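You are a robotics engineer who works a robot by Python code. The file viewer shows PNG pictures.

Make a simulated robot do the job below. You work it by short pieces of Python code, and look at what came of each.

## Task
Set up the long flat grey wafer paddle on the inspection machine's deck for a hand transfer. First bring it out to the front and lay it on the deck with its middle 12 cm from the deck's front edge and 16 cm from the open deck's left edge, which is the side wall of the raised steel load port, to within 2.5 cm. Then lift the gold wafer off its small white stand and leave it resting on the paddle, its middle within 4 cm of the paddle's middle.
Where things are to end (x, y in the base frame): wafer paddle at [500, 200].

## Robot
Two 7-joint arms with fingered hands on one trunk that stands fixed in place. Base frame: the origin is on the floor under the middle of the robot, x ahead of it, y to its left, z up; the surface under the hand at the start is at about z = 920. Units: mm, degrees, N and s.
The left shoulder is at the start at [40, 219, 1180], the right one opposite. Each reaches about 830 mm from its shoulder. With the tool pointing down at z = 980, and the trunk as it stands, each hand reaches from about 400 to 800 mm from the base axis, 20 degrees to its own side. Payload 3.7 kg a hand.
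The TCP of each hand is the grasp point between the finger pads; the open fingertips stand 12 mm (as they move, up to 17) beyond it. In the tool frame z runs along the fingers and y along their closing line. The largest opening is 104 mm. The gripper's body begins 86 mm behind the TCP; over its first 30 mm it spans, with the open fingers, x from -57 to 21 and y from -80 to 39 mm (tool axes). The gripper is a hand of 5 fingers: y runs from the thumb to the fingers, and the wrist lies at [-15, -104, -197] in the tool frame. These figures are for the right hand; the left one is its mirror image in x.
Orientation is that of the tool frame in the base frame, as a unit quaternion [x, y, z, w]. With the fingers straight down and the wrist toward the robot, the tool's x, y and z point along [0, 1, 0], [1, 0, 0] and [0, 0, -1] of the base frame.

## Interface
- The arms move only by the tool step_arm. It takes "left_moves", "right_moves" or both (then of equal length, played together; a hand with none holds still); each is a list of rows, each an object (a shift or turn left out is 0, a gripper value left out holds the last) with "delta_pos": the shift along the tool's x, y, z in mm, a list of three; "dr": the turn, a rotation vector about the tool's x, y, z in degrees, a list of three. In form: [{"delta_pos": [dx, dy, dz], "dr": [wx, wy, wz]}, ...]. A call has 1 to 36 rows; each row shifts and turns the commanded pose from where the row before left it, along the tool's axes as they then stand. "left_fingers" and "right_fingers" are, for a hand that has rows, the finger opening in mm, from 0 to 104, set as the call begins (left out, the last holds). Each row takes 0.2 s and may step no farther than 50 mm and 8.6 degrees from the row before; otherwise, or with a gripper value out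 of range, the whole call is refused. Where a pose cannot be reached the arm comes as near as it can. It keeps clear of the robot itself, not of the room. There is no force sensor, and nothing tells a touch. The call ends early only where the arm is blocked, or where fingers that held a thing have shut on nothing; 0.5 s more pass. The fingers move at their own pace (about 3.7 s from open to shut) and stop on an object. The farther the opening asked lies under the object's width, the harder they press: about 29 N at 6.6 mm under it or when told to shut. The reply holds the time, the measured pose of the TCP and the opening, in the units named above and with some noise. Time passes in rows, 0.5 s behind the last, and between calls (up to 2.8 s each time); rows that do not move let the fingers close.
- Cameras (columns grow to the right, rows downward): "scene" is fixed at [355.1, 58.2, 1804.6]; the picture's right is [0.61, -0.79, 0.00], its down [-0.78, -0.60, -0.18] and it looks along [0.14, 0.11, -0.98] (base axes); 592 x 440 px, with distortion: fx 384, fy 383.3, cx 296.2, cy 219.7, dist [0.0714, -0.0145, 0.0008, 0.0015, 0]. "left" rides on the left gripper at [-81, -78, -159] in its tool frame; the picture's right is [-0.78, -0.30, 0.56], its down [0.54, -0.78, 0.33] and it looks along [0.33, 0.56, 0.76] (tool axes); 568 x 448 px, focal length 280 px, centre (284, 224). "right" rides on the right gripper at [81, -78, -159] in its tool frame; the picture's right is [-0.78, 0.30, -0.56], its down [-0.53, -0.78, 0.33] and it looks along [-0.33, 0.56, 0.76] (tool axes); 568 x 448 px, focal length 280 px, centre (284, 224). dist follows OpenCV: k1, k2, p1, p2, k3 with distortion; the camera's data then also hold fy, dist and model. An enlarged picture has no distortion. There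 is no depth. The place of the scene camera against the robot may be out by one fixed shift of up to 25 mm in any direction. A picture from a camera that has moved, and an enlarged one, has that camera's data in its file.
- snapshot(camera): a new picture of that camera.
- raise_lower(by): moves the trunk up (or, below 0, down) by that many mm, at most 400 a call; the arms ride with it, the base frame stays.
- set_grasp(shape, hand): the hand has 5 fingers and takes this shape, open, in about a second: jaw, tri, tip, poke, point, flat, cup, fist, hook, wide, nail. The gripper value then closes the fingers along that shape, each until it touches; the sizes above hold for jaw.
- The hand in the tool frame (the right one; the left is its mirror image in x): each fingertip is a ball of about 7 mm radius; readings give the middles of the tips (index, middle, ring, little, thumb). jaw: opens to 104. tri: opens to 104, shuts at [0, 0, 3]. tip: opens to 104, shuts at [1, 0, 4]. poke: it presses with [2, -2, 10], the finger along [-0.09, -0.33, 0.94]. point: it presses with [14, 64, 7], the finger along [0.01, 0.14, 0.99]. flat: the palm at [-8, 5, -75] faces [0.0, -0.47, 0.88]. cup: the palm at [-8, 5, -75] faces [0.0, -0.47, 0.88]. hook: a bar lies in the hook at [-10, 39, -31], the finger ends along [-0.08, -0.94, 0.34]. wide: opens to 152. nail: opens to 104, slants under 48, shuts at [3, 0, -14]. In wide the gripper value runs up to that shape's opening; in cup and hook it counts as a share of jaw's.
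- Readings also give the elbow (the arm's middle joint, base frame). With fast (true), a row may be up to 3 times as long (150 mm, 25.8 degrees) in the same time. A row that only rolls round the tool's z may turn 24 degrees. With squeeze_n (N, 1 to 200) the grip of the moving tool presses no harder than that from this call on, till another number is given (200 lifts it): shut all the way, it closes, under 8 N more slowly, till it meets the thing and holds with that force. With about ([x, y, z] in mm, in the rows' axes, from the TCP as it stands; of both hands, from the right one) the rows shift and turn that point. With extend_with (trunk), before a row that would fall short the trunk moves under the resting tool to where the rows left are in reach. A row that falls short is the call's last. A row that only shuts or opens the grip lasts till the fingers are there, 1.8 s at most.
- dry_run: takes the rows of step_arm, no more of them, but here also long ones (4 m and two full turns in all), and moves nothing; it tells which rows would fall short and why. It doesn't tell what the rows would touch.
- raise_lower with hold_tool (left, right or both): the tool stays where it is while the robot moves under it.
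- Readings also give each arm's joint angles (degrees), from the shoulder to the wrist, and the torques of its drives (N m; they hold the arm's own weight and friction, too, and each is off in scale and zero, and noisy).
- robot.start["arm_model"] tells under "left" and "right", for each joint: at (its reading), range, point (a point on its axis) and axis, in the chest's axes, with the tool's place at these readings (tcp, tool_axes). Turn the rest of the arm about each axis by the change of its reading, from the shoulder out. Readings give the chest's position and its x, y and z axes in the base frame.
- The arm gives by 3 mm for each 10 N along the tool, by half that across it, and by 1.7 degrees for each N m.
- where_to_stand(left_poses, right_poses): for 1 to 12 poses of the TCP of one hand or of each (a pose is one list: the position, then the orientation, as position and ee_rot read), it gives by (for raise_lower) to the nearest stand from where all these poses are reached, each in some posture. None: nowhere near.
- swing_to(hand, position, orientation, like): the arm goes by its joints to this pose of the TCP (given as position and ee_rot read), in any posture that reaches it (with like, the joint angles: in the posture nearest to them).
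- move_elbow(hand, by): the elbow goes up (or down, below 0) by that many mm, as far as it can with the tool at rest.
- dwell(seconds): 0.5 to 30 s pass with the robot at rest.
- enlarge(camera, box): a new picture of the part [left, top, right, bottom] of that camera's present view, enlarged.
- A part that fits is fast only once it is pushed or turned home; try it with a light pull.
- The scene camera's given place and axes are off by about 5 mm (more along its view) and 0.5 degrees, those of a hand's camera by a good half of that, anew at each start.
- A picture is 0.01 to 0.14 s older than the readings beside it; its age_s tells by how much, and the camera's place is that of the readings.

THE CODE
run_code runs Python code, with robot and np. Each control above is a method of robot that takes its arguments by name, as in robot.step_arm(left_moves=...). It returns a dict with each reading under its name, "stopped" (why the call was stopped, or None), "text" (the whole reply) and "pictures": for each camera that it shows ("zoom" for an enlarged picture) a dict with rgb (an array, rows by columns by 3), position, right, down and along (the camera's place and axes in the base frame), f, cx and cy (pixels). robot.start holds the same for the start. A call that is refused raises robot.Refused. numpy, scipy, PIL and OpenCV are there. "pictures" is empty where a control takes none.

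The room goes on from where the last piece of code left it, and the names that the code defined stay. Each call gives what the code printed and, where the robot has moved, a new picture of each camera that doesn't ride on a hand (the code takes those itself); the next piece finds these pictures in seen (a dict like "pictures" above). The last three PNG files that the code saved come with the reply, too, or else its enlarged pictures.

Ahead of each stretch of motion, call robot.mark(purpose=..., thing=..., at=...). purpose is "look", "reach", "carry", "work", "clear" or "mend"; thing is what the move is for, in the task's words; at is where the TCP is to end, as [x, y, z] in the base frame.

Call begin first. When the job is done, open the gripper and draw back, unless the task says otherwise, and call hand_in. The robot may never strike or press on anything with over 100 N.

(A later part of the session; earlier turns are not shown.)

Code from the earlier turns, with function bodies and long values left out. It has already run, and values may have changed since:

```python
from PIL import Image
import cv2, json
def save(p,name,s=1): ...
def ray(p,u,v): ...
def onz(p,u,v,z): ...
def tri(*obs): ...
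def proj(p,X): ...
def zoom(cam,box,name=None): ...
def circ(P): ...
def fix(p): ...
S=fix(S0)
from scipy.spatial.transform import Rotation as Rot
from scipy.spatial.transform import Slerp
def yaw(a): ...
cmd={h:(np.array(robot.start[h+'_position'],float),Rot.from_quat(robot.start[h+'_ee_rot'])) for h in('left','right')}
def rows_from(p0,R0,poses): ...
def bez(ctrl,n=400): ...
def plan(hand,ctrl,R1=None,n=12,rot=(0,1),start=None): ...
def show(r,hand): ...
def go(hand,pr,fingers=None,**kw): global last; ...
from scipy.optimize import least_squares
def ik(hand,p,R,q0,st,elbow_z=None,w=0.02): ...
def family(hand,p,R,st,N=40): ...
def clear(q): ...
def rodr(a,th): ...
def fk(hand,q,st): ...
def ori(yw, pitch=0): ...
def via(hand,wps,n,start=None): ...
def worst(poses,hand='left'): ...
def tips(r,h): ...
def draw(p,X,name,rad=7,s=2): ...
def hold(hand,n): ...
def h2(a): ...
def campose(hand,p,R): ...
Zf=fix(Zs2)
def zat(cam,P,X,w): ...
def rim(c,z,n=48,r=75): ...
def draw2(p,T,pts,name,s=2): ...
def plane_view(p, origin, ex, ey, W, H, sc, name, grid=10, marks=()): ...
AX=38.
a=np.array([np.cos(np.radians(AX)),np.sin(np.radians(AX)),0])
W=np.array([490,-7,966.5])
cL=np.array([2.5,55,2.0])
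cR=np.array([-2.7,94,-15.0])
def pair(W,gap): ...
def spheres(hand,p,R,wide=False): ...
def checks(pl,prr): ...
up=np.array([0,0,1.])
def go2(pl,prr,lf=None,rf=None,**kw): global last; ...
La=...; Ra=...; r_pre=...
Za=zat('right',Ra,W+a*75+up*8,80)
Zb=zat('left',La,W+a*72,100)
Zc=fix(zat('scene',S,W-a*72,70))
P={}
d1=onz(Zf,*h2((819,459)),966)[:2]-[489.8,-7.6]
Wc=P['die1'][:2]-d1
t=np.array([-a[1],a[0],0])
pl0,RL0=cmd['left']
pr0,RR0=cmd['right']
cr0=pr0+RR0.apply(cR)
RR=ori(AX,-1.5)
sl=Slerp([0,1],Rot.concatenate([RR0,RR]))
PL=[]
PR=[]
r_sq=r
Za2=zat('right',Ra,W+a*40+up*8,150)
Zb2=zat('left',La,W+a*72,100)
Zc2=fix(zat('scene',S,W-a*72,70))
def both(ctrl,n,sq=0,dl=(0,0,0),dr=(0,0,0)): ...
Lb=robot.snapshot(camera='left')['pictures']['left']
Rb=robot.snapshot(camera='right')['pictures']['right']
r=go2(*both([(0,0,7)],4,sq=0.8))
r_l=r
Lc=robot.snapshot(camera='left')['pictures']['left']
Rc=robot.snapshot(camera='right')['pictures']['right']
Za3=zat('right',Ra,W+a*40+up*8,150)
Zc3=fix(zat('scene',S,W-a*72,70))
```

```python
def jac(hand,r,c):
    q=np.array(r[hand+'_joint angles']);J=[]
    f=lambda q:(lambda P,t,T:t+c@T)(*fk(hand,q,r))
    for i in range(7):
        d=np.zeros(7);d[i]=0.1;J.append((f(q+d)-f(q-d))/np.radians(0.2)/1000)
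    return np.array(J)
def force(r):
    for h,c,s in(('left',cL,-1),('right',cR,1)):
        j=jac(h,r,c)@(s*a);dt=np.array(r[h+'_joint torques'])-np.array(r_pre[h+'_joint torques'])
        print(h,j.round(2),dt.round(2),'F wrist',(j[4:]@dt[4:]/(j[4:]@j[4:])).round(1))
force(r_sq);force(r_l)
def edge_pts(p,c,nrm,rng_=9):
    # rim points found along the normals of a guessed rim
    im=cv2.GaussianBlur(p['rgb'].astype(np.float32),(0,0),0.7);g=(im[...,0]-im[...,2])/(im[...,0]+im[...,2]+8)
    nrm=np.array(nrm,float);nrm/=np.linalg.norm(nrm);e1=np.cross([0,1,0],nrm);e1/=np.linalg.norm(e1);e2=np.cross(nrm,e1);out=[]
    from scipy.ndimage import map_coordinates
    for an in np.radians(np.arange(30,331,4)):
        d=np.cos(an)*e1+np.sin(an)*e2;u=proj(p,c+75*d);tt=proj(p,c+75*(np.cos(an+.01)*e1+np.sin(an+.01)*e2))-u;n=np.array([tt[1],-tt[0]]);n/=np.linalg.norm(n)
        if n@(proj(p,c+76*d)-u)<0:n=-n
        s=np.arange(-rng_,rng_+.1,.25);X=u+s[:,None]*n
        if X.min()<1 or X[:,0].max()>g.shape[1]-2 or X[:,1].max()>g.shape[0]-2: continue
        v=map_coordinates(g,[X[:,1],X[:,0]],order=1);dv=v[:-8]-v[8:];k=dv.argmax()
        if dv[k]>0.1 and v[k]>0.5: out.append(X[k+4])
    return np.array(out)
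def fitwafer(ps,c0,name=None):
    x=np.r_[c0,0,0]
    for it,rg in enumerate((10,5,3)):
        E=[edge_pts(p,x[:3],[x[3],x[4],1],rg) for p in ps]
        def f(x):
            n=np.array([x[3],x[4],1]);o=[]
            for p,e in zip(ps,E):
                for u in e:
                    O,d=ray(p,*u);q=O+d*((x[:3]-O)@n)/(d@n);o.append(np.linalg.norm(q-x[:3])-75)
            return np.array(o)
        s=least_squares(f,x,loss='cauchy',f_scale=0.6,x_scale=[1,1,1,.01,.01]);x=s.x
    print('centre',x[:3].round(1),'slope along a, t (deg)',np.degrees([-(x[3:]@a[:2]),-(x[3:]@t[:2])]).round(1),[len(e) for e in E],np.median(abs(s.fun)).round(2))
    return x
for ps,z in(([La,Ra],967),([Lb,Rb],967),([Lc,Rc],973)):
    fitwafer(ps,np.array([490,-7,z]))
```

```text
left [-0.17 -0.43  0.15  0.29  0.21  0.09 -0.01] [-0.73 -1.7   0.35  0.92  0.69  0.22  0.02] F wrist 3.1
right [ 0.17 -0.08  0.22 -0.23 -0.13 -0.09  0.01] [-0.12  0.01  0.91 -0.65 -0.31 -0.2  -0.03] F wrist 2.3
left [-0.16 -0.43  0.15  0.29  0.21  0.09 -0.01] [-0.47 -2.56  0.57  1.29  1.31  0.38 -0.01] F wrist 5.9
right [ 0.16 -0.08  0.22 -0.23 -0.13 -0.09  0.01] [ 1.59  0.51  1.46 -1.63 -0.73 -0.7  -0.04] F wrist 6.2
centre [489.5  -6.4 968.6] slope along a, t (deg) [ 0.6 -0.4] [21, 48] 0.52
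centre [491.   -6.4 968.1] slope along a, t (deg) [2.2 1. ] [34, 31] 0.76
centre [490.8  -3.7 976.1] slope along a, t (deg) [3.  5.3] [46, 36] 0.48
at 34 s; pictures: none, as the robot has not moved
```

```python
def both2(ctrl,n,roll=0,dl=(0,0,0),dr=(0,0,0)):
    pl0,Rl=cmd['left'];pr0,Rr=cmd['right'];cl=pl0+Rl.apply(cL);cr=pr0+Rr.apply(cR)
    ps,_=plan('left',ctrl,n=n,start=(np.zeros(3),Rl));PL=[];PR=[]
    for i,(d,_) in enumerate(ps):
        u=0.5-0.5*np.cos(np.pi*(i+1)/n);Q=Rot.from_rotvec(a*np.radians(roll*u))
        PL.append((cl+d+u*np.array(dl)-(Q*Rl).apply(cL),Q*Rl));PR.append((cr+d+u*np.array(dr)-(Q*Rr).apply(cR),Q*Rr))
    print([d.round().tolist() for d,_ in ps])
    return (PL,rows_from(pl0,Rl,PL)),(PR,rows_from(pr0,Rr,PR))
pl,prr=both2([(0,2,28),(3,90,25),(6,175,30),(6,176,-30)],24,roll=-3,dl=(0,0,-1))
txt=robot.dry_run(left_moves=pl[1],right_moves=prr[1])['text'];print(txt,[o[2] for o in worst(pl[0])])
if txt.startswith('every') and min(o[2] for o in worst(pl[0]))>10:
    robot.mark(purpose='carry',thing='gold wafer',at=(pl[0][-1][0]-up*11).round().tolist())
    r=go2(pl,prr);force(r);r_c=r
    Ld=robot.snapshot(camera='left')['pictures']['left'];Rd=robot.snapshot(camera='right')['pictures']['right']
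    draw2(Ld,[],[],'a.png');draw2(Rd,[],[],'b.png')
```

```text
[[0.0, 0.0, 1.0], [0.0, 1.0, 3.0], [0.0, 3.0, 7.0], [0.0, 8.0, 11.0], [0.0, 15.0, 14.0], [1.0, 23.0, 17.0], [1.0, 33.0, 19.0], [1.0, 45.0, 21.0], [2.0, 57.0, 22.0], [2.0, 70.0, 22.0], [3.0, 83.0, 22.0], [3.0, 97.0, 22.0], [4.0, 110.0, 20.0], [4.0, 124.0, 18.0], [5.0, 136.0, 15.0], [5.0, 148.0, 10.0], [5.0, 158.0, 5.0], [6.0, 165.0, -2.0], [6.0, 171.0, -9.0], [6.0, 174.0, -16.0], [6.0, 175.0, -22.0], [6.0, 176.0, -26.0], [6.0, 176.0, -29.0], [6.0, 176.0, -30.0]]
every row is in reach
left fingertips at the last pose, as now bent (base frame): [[561.0, 206.0, 940.0], [552.0, 221.0, 938.0], [542.0, 235.0, 941.0], [533.0, 249.0, 960.0], [466.0, 142.0, 965.0]]
right fingertips at the last pose, as now bent (base frame): [[427.0, 126.0, 942.0], [438.0, 113.0, 942.0], [449.0, 100.0, 947.0], [454.0, 84.0, 968.0], [300.0, 19.0, 947.0]] [91, 90, 89, 85, 80, 75, 68, 63, 58, 54, 52, 52, 51, 50, 50, 49, 48, 47, 46, 46, 45, 45, 45, 45]
-- left err [2.2 3.2 2. ] [ 0.1 -0.2  0.2]
stopped None t 41.3
position [516.2, 182.3, 956.8]
ee_rot [0.437, 0.893, -0.104, -0.021]
finger_gap 96.4
fingertips [[-5.7, 56.7, 3.2], [11.2, 59.1, 4.2], [28.2, 58.4, -0.1], [43.2, 57.7, -19.0], [0.2, -60.2, 2.1]]
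joint angles [95.5, 40.6, -98.8, 102.9, 67.5, -86.2, 102.8]
joint torques [9.7, -2.09, 4.98, 2.96, 1.38, 0.33, -0.09]
elbow [292.1, 410.1, 1201.6]
chest [2.9, 0.5, 1179.4]
[[563.3, 211.1, 942.4], [554.6, 225.6, 940.0], [544.2, 239.3, 943.5], [536.8, 253.8, 961.3], [469.1, 146.2, 967.0]]
-- right err [-3.7  0.5  0.1] [ 0.2  0.  -0.3]
stopped None t 41.3
position [363.9, 72.1, 929.9]
ee_rot [0.441, 0.897, -0.022, 0.017]
finger_gap 151.9
fingertips [[7.2, 81.9, -13.5], [-10.5, 83.0, -13.0], [-27.4, 82.8, -17.0], [-44.5, 76.8, -36.6], [-0.1, -84.1, -15.1]]
joint angles [96.4, 12.7, -105.6, 121.0, -129.3, 68.3, -98.5]
joint torques [14.36, 0.2, 8.6, -1.45, -2.29, -0.2, 0.0]
elbow [351.5, -270.6, 1210.8]
chest [2.9, 0.5, 1179.4]
[[424.2, 128.5, 941.0], [435.9, 115.1, 941.4], [446.0, 101.9, 946.2], [451.5, 85.8, 966.8], [297.2, 21.5, 947.0]]
left [-0.19 -0.3   0.01  0.34  0.22  0.06 -0.01] [-2.69 -3.01  0.24  3.74  2.07  0.57 -0.1 ] F wrist 9.5
right [ 0.19  0.04  0.18 -0.31 -0.17 -0.02  0.01] [ 5.06  1.78  2.72 -2.63 -1.71  0.    0.01] F wrist 9.9
at 41 s; pictures: scene, a.png, b.png
```

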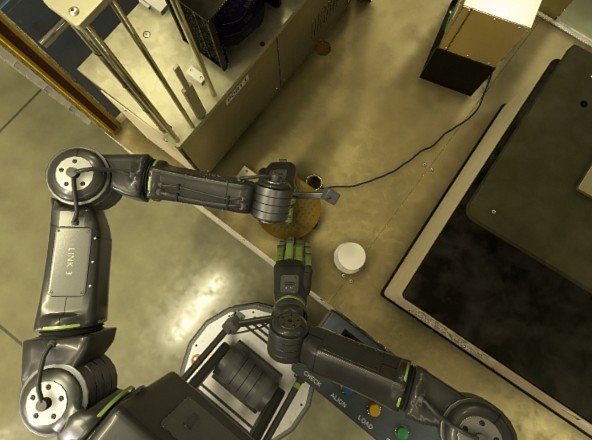

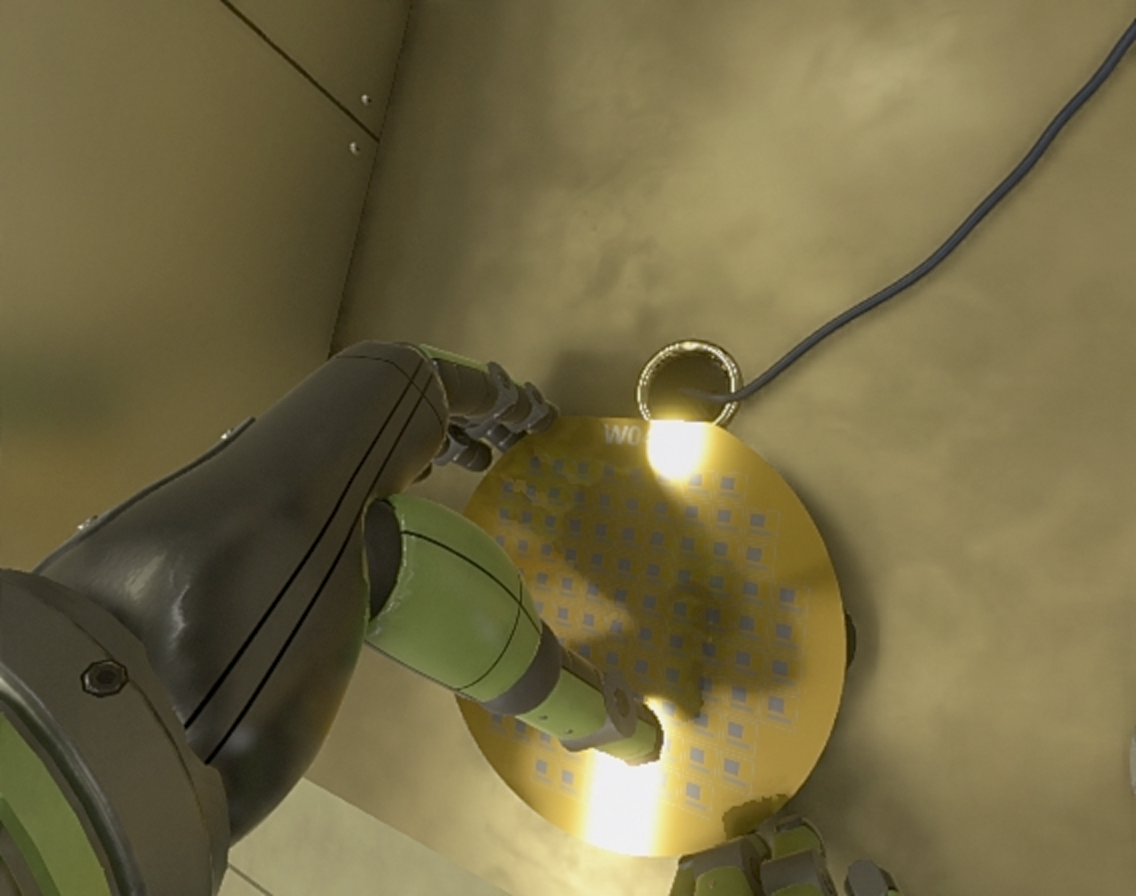

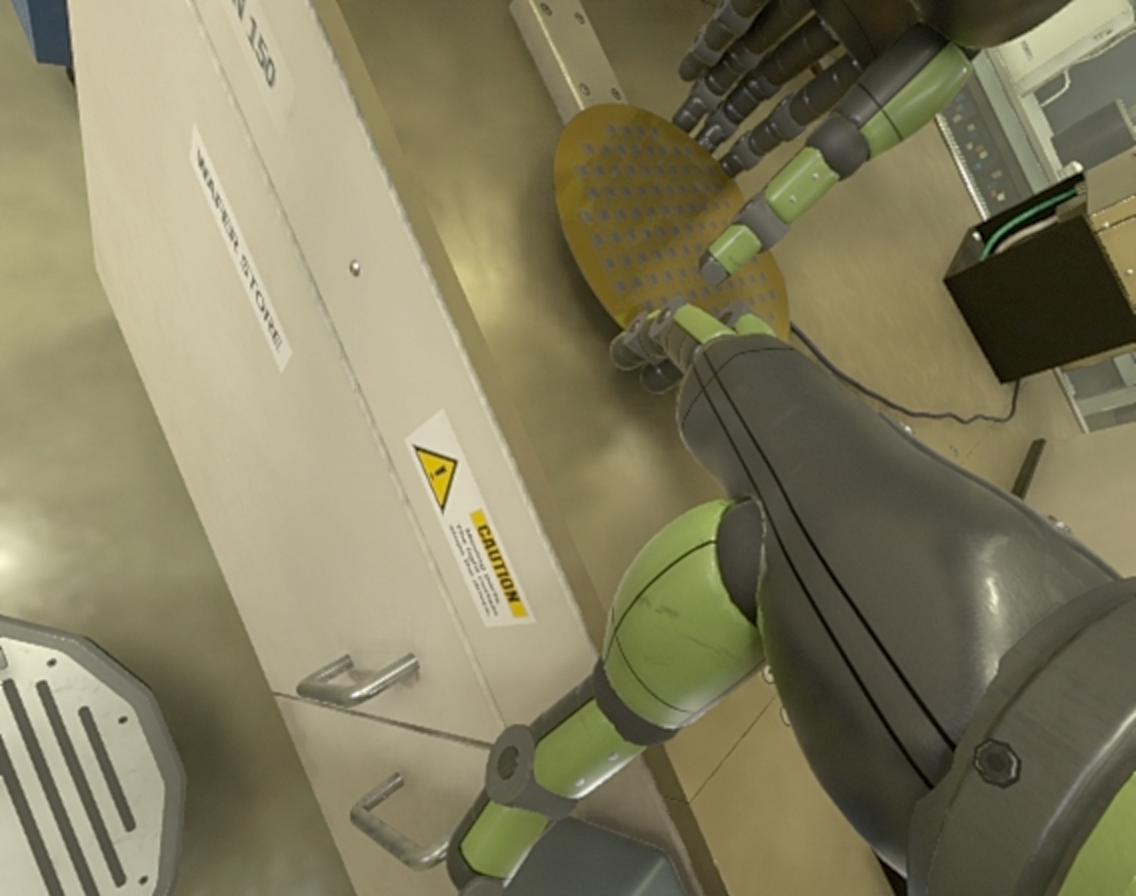

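```python
Sd=fix(zoom('scene',[225,150,345,260]))
x=fitwafer([Ld,Rd],np.array([496,172,944.]))
draw2(Sd,[],rim((496,172),943),'a.png')
Rz=zat('right',Rd,(510,235,940),110);draw2(Rz,[],[],'b.png')
Lz=zat('left',Ld,(440,120,945),150);draw2(Lz,[],[],'c.png')
```

```text
centre [494.  172.7 946.7] slope along a, t (deg) [ 1.  -1.9] [38, 42] 0.52
at 45 s; pictures: a.png, b.png, c.png
```

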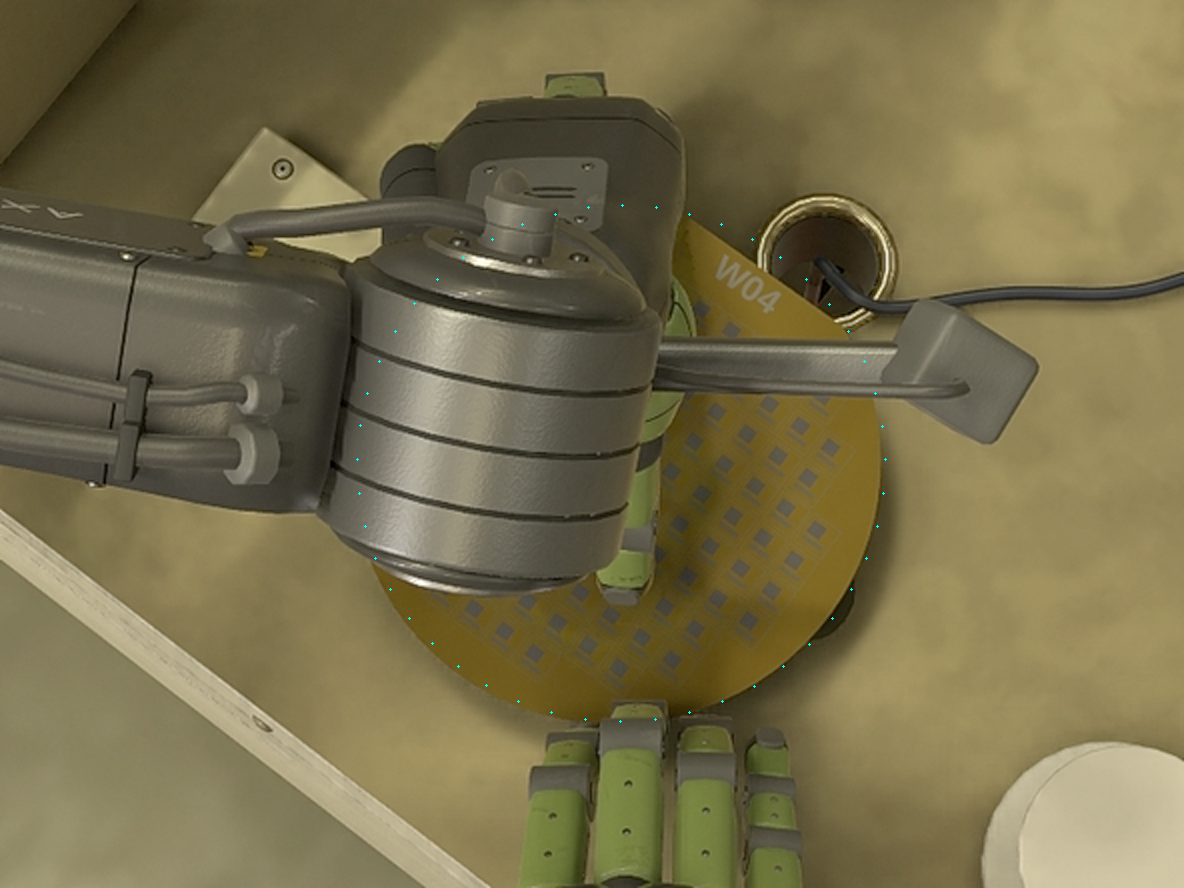

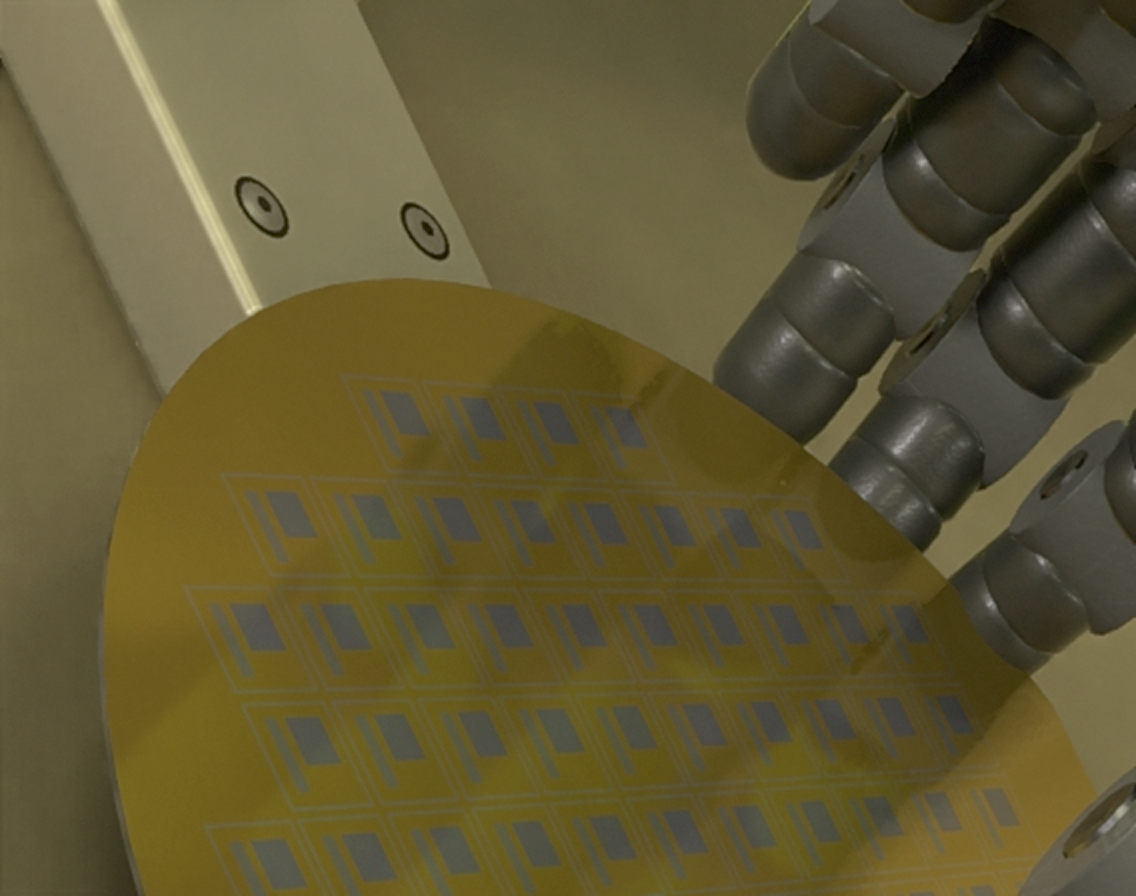

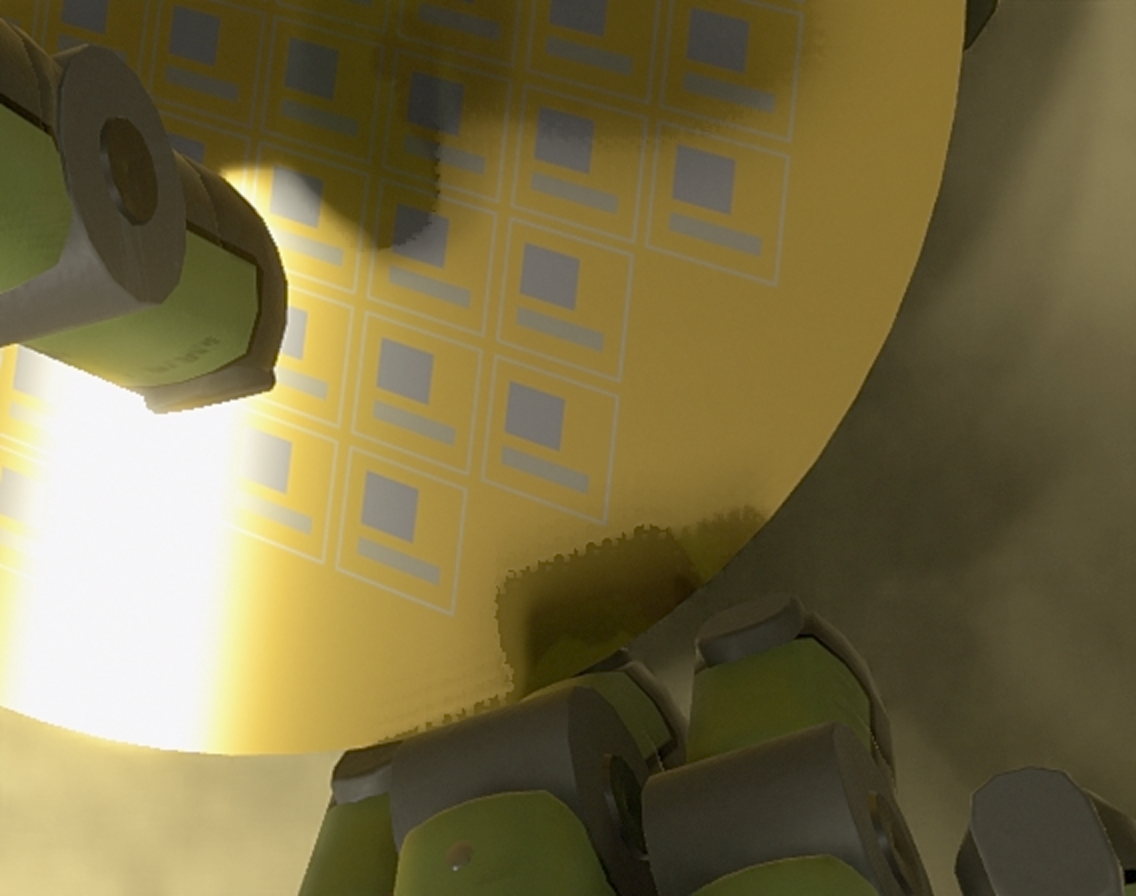

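```python
print(circ([onz(Sd,*h2(q),944) for q in [(881,470),(843,598),(760,681),(560,717),(450,667),(375,568),(690,217),(850,333)]]), onz(Sd,*h2((283,169)),934.5))
pl,prr=both2([(0.3,-2,-3),(0.3,-2,-12.3)],6,dl=1.0*a,dr=-1.0*a-0.8*up)
robot.mark(purpose='carry',thing='gold wafer',at=pl[0][-1][0].round().tolist())
r=go2(pl,prr);force(r)
Se=fix(zoom('scene',[225,150,345,260]));draw2(Se,[],rim((495,170.3),931),'a.png')
Rz=zat('right',Rd,(510,235,940),110);draw2(Rz,[],[],'b.png')
Le=robot.snapshot(camera='left')['pictures']['left'];Re=robot.snapshot(camera='right')['pictures']['right']
x=fitwafer([Le,Re],np.array([495,170,933.]))
```

```text
(array([495. , 172.4]), np.float64(75.1), array([-0.3, -0.2, -0.2, -0. ,  0.4, -0.1, -0.6,  1. ])) [505.7661807  304.58690932 934.5       ]
[[0.0, -0.0, -1.0], [0.0, -1.0, -3.0], [0.0, -2.0, -6.0], [0.0, -2.0, -9.0], [0.0, -2.0, -11.0], [0.0, -2.0, -12.0]]
-- left err [2.  2.5 2.4] [ 0.2 -0.2  0.1]
stopped None t 46.5
position [517.1, 180.2, 944.9]
ee_rot [0.438, 0.893, -0.103, -0.022]
finger_gap 96.4
fingertips [[-5.7, 56.7, 3.2], [11.2, 59.1, 4.2], [28.2, 58.4, -0.1], [43.2, 57.7, -19.0], [0.2, -60.2, 2.1]]
joint angles [94.1, 40.2, -99.2, 102.6, 66.1, -85.3, 103.5]
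joint torques [9.36, -2.28, 4.56, 3.07, 1.21, 0.32, 0.0]
elbow [295.0, 409.8, 1195.1]
chest [2.6, 0.4, 1179.5]
[[564.3, 208.9, 930.5], [555.6, 223.5, 928.2], [545.2, 237.2, 931.7], [537.8, 251.7, 949.6], [469.9, 144.2, 955.1]]
-- right err [-2.7  0.9 -0.1] [ 0.3 -0.  -0.2]
stopped None t 46.5
position [364.4, 69.9, 916.6]
ee_rot [0.44, 0.898, -0.021, 0.017]
finger_gap 151.9
fingertips [[7.2, 81.9, -13.5], [-11.0, 84.0, -13.1], [-27.4, 82.8, -17.0], [-44.5, 76.8, -36.6], [-0.1, -84.1, -15.1]]
joint angles [94.7, 12.7, -107.0, 120.9, -131.8, 67.9, -97.9]
joint torques [13.86, 0.2, 8.6, -1.03, -2.06, -0.02, 0.05]
elbow [351.9, -270.0, 1199.9]
chest [2.6, 0.4, 1179.5]
[[424.6, 126.4, 927.9], [437.4, 113.3, 928.3], [446.4, 99.9, 933.0], [451.9, 83.7, 953.6], [297.8, 19.1, 933.6]]
left [-0.19 -0.31  0.01  0.34  0.22  0.06 -0.01] [-3.03 -3.2  -0.18  3.85  1.9   0.56 -0.01] F wrist 8.7
right [ 0.2   0.04  0.19 -0.31 -0.17 -0.02  0.01] [ 4.56  1.78  2.72 -2.21 -1.48  0.18  0.06] F wrist 8.5
centre [496.2 168.6 933.9] slope along a, t (deg) [ 2.1 -3.9] [45, 32] 0.44
at 48 s; pictures: scene, a.png, b.png
```

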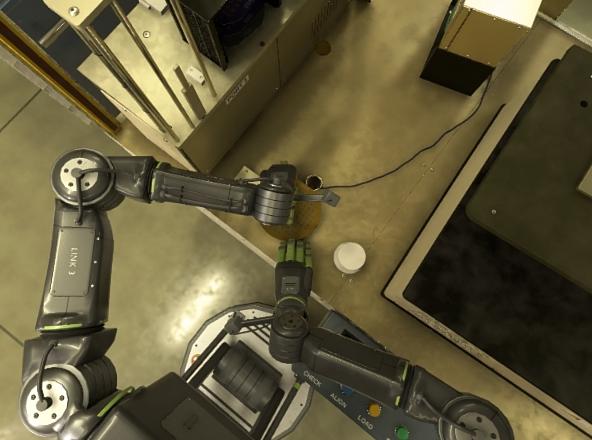

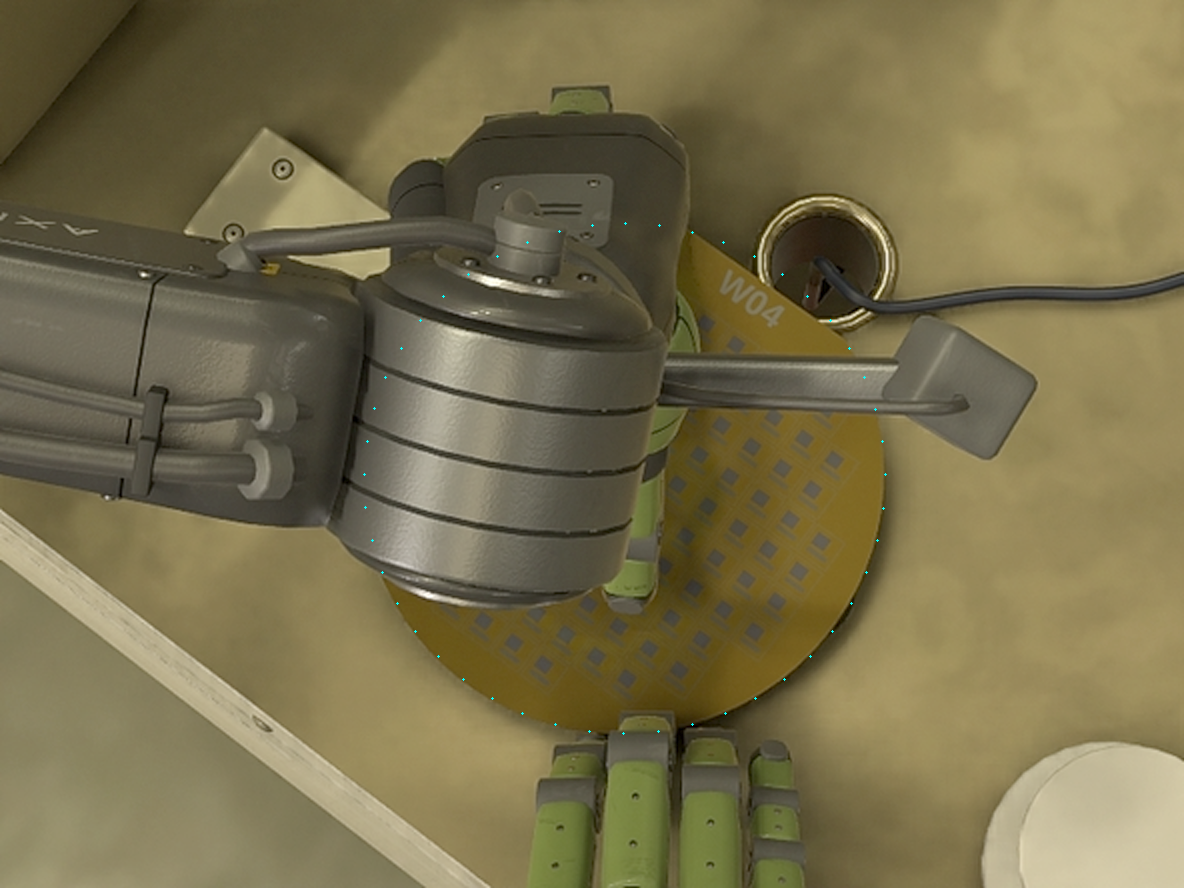

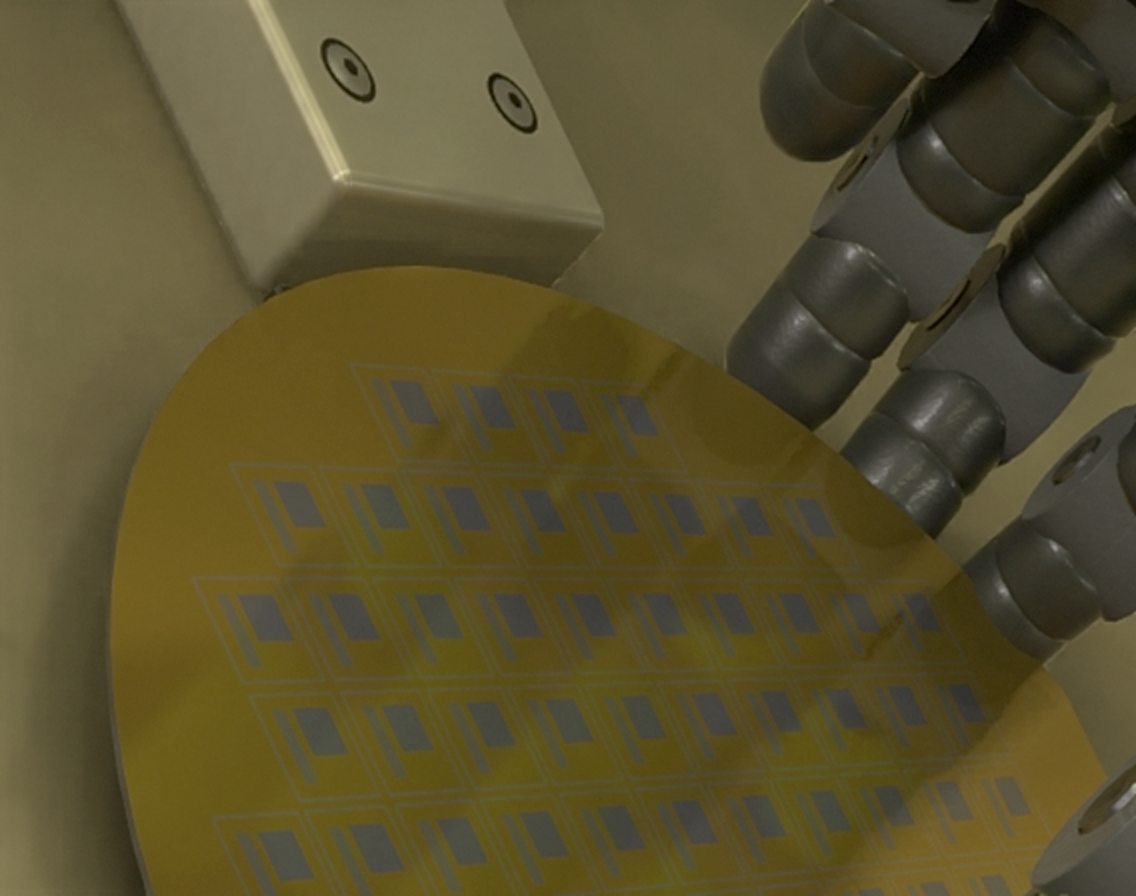

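```python
pl0,Rl=cmd['left'];pr0,Rr=cmd['right'];PL=[];PR=[]
for i,(sl_,sr_) in enumerate([(0.8,0.5),(1.7,1.0),(2.6,1.5),(3.3,1.9),(4.0,2.3),(4.7,2.7),(5.5,3.1),(6.6,3.8),(8.3,5),(10.5,7),(12,8.5)]):
    dz=-1.2*min(1,(i+1)/2)
    PL.append((pl0+sl_*a+dz*up,Rl));PR.append((pr0-sr_*a+dz*up*0.7,Rr))
robot.mark(purpose='clear',thing='gold wafer',at=PL[-1][0].round().tolist())
r=go2((PL,rows_from(pl0,Rl,PL)),(PR,rows_from(pr0,Rr,PR)));force(r)
Sf=fix(zoom('scene',[225,150,345,260]));draw2(Sf,[],rim((495,170.3),924),'a.png')
Rz=zat('right',Rd,(510,235,940),110);draw2(Rz,[],[],'b.png')
Lf=robot.snapshot(camera='left')['pictures']['left'];Rf=robot.snapshot(camera='right')['pictures']['right'];draw2(Lf,[],[],'c.png')
x=fitwafer([Lf,Rf],np.array([495,170,926.]))
```

```text
-- left err [-1.8 -0.3  2.7] [ 0.4 -0.1 -0.2]
stopped None t 51.3
position [522.7, 184.8, 944.0]
ee_rot [0.44, 0.892, -0.102, -0.023]
finger_gap 97.8
fingertips [[-5.7, 53.9, 3.8], [11.2, 59.1, 4.2], [28.2, 58.4, -0.1], [43.2, 57.7, -19.0], [0.2, -60.2, 2.1]]
joint angles [93.9, 40.2, -99.0, 100.7, 66.2, -84.5, 101.4]
joint torques [9.9, 0.83, 3.83, -0.72, -0.51, -0.17, 0.06]
elbow [294.1, 408.9, 1193.4]
chest [2.6, 0.4, 1180.4]
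[[567.7, 211.6, 929.7], [561.4, 228.0, 927.4], [551.0, 241.7, 930.9], [543.8, 256.1, 948.8], [475.3, 149.0, 954.1]]
-- right err [-1.5 -1.9  0.7] [ 0.2 -0.1 -0.2]
stopped None t 51.3
position [358.9, 61.9, 916.6]
ee_rot [0.44, 0.897, -0.021, 0.018]
finger_gap 151.9
fingertips [[7.2, 81.9, -13.5], [-11.0, 83.7, -14.5], [-27.4, 82.8, -17.0], [-44.5, 76.8, -36.6], [-0.1, -84.1, -15.1]]
joint angles [94.7, 13.7, -107.3, 122.6, -132.6, 68.3, -97.3]
joint torques [12.07, 0.78, 6.95, 1.74, -0.83, -0.02, 0.04]
elbow [348.6, -274.9, 1200.4]
chest [2.6, 0.4, 1180.4]
[[419.1, 118.4, 927.9], [431.6, 105.2, 929.8], [440.9, 91.8, 933.2], [446.4, 75.7, 953.7], [292.2, 11.2, 933.5]]
left [-0.19 -0.31  0.01  0.34  0.22  0.05 -0.01] [-2.49 -0.09 -0.91  0.06  0.18  0.07  0.05] F wrist 0.8
right [ 0.2   0.04  0.19 -0.31 -0.17 -0.02  0.01] [ 2.77  2.36  1.07  0.56 -0.25  0.18  0.05] F wrist 1.4
centre [491.8 167.6 924.8] slope along a, t (deg) [1.3 0.4] [30, 42] 0.47
at 51 s; pictures: scene, a.png, b.png, c.png
```

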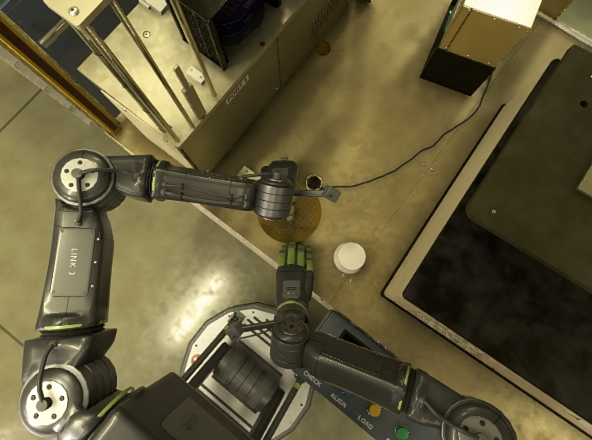

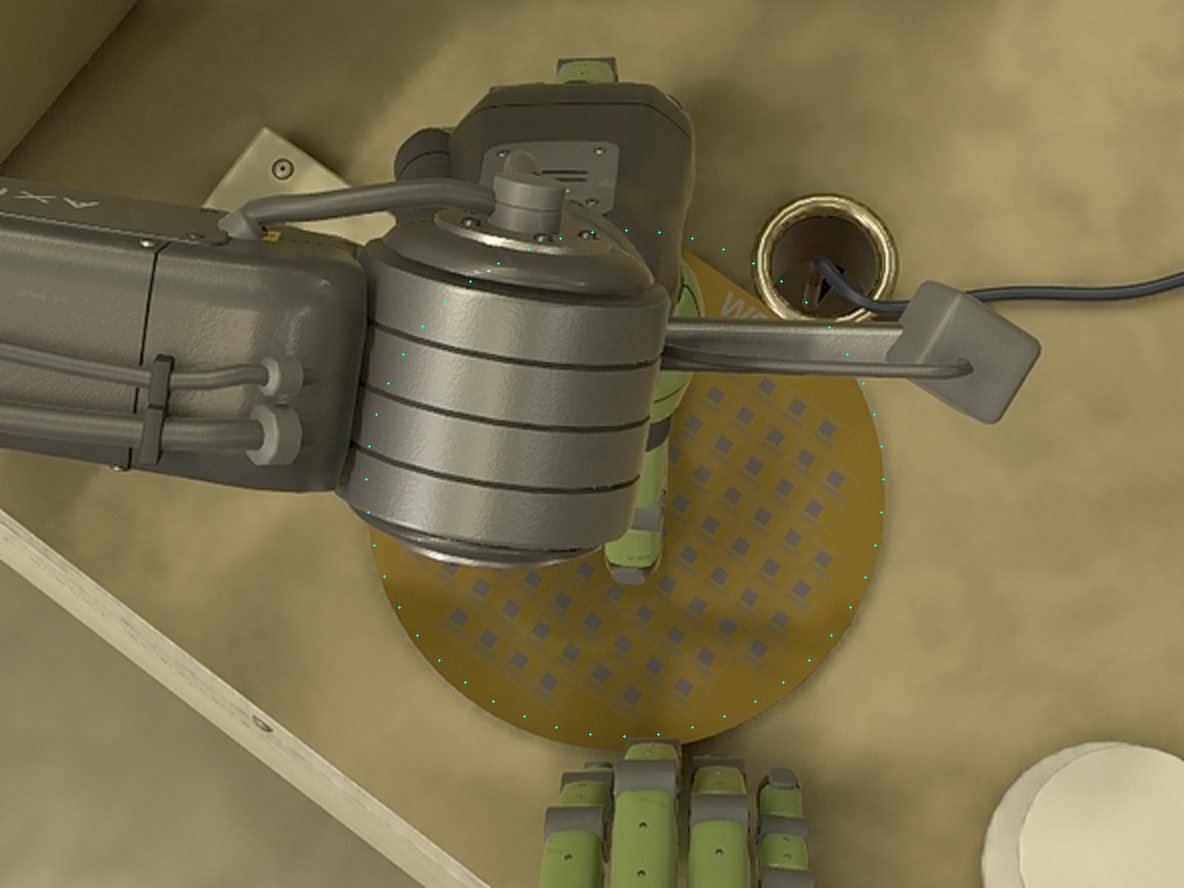

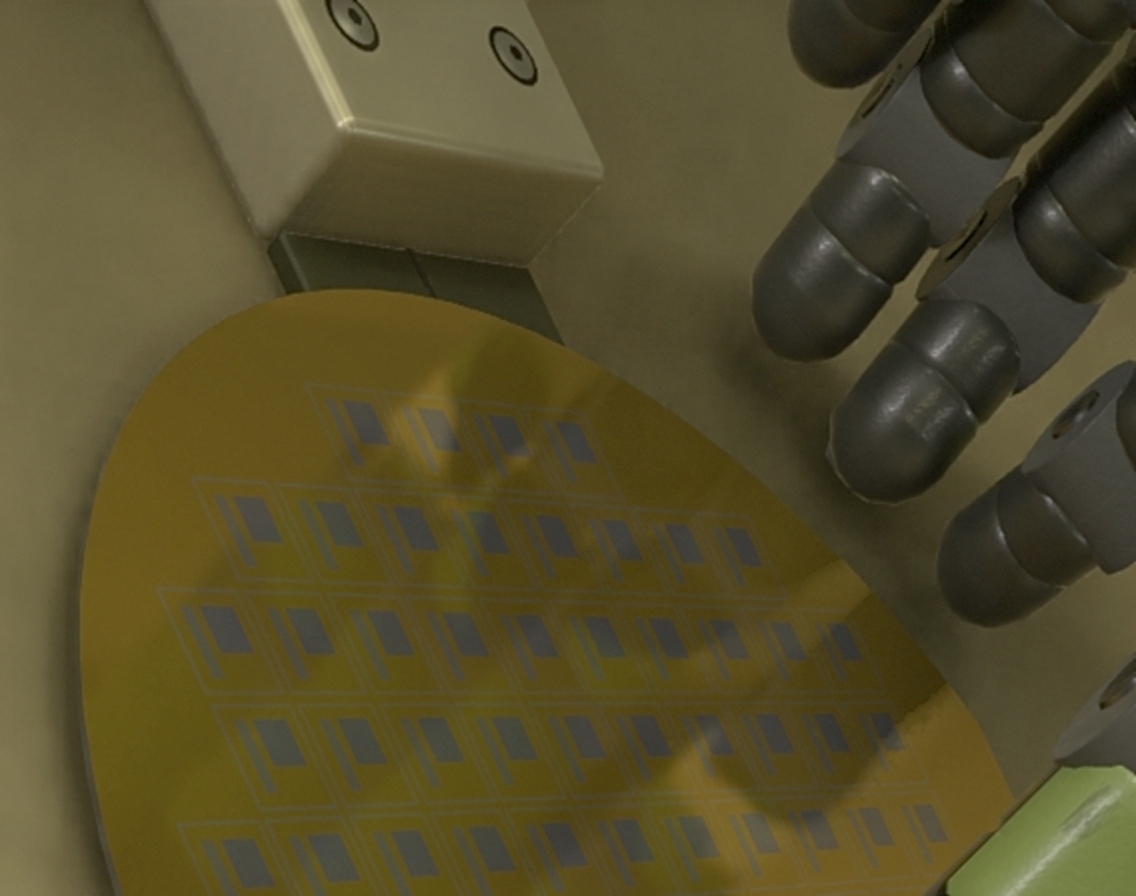

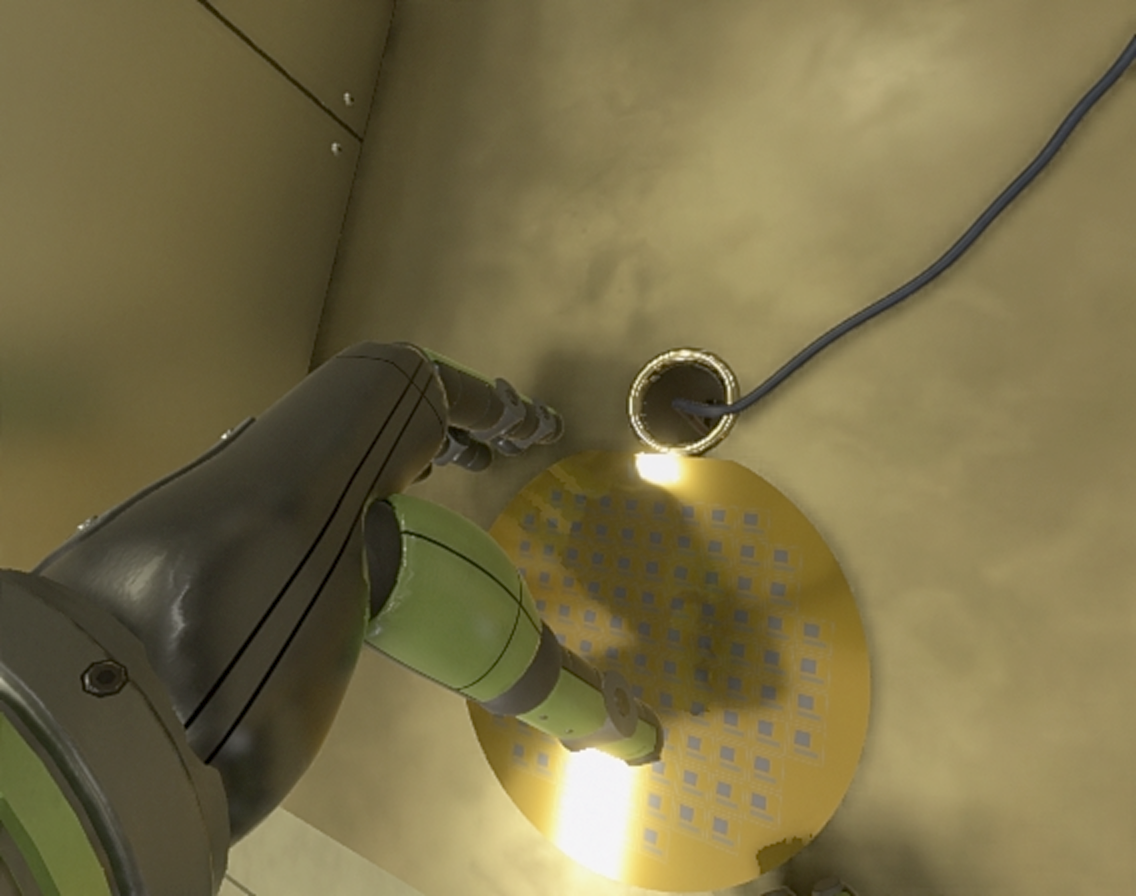

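```python
c=circ([onz(Sf,*h2(q),924) for q in [(885,490),(840,638),(760,713),(560,741),(450,680),(372,540),(688,244)]]);print(c)
pm=((np.array([512.1,316.4])+[473.4,315.2])/2+[501.2,94.7])/2;print('paddle mid',pm,c[0]-pm,np.linalg.norm(c[0]-pm))
print('gap',onz(Rz,*h2((409,249)),923.5),onz(Rz,*h2((436,298)),924.3))
Lg=zat('left',Lf,(565,165,923),95);draw2(Lg,[],[],'a.png')
Rg_=zat('right',Rf,(440,135,925),110);draw2(Rg_,[],[],'b.png')
Sg=fix(zat('scene',S,(460,70,930),100));draw2(Sg,[],[],'c.png')
```

```text
(array([492.9, 168. ]), np.float64(75.4), array([-0.5, -0.1,  0.3,  0.3, -0.2, -0.3,  0.4]))
paddle mid [496.975 205.25 ] [ -4.075 -37.25 ] 37.47223138538721
gap [497.51992875 252.26986835 923.5       ] [496.97826684 246.12405113 924.3       ]
at 51 s; pictures: a.png, b.png, c.png
```

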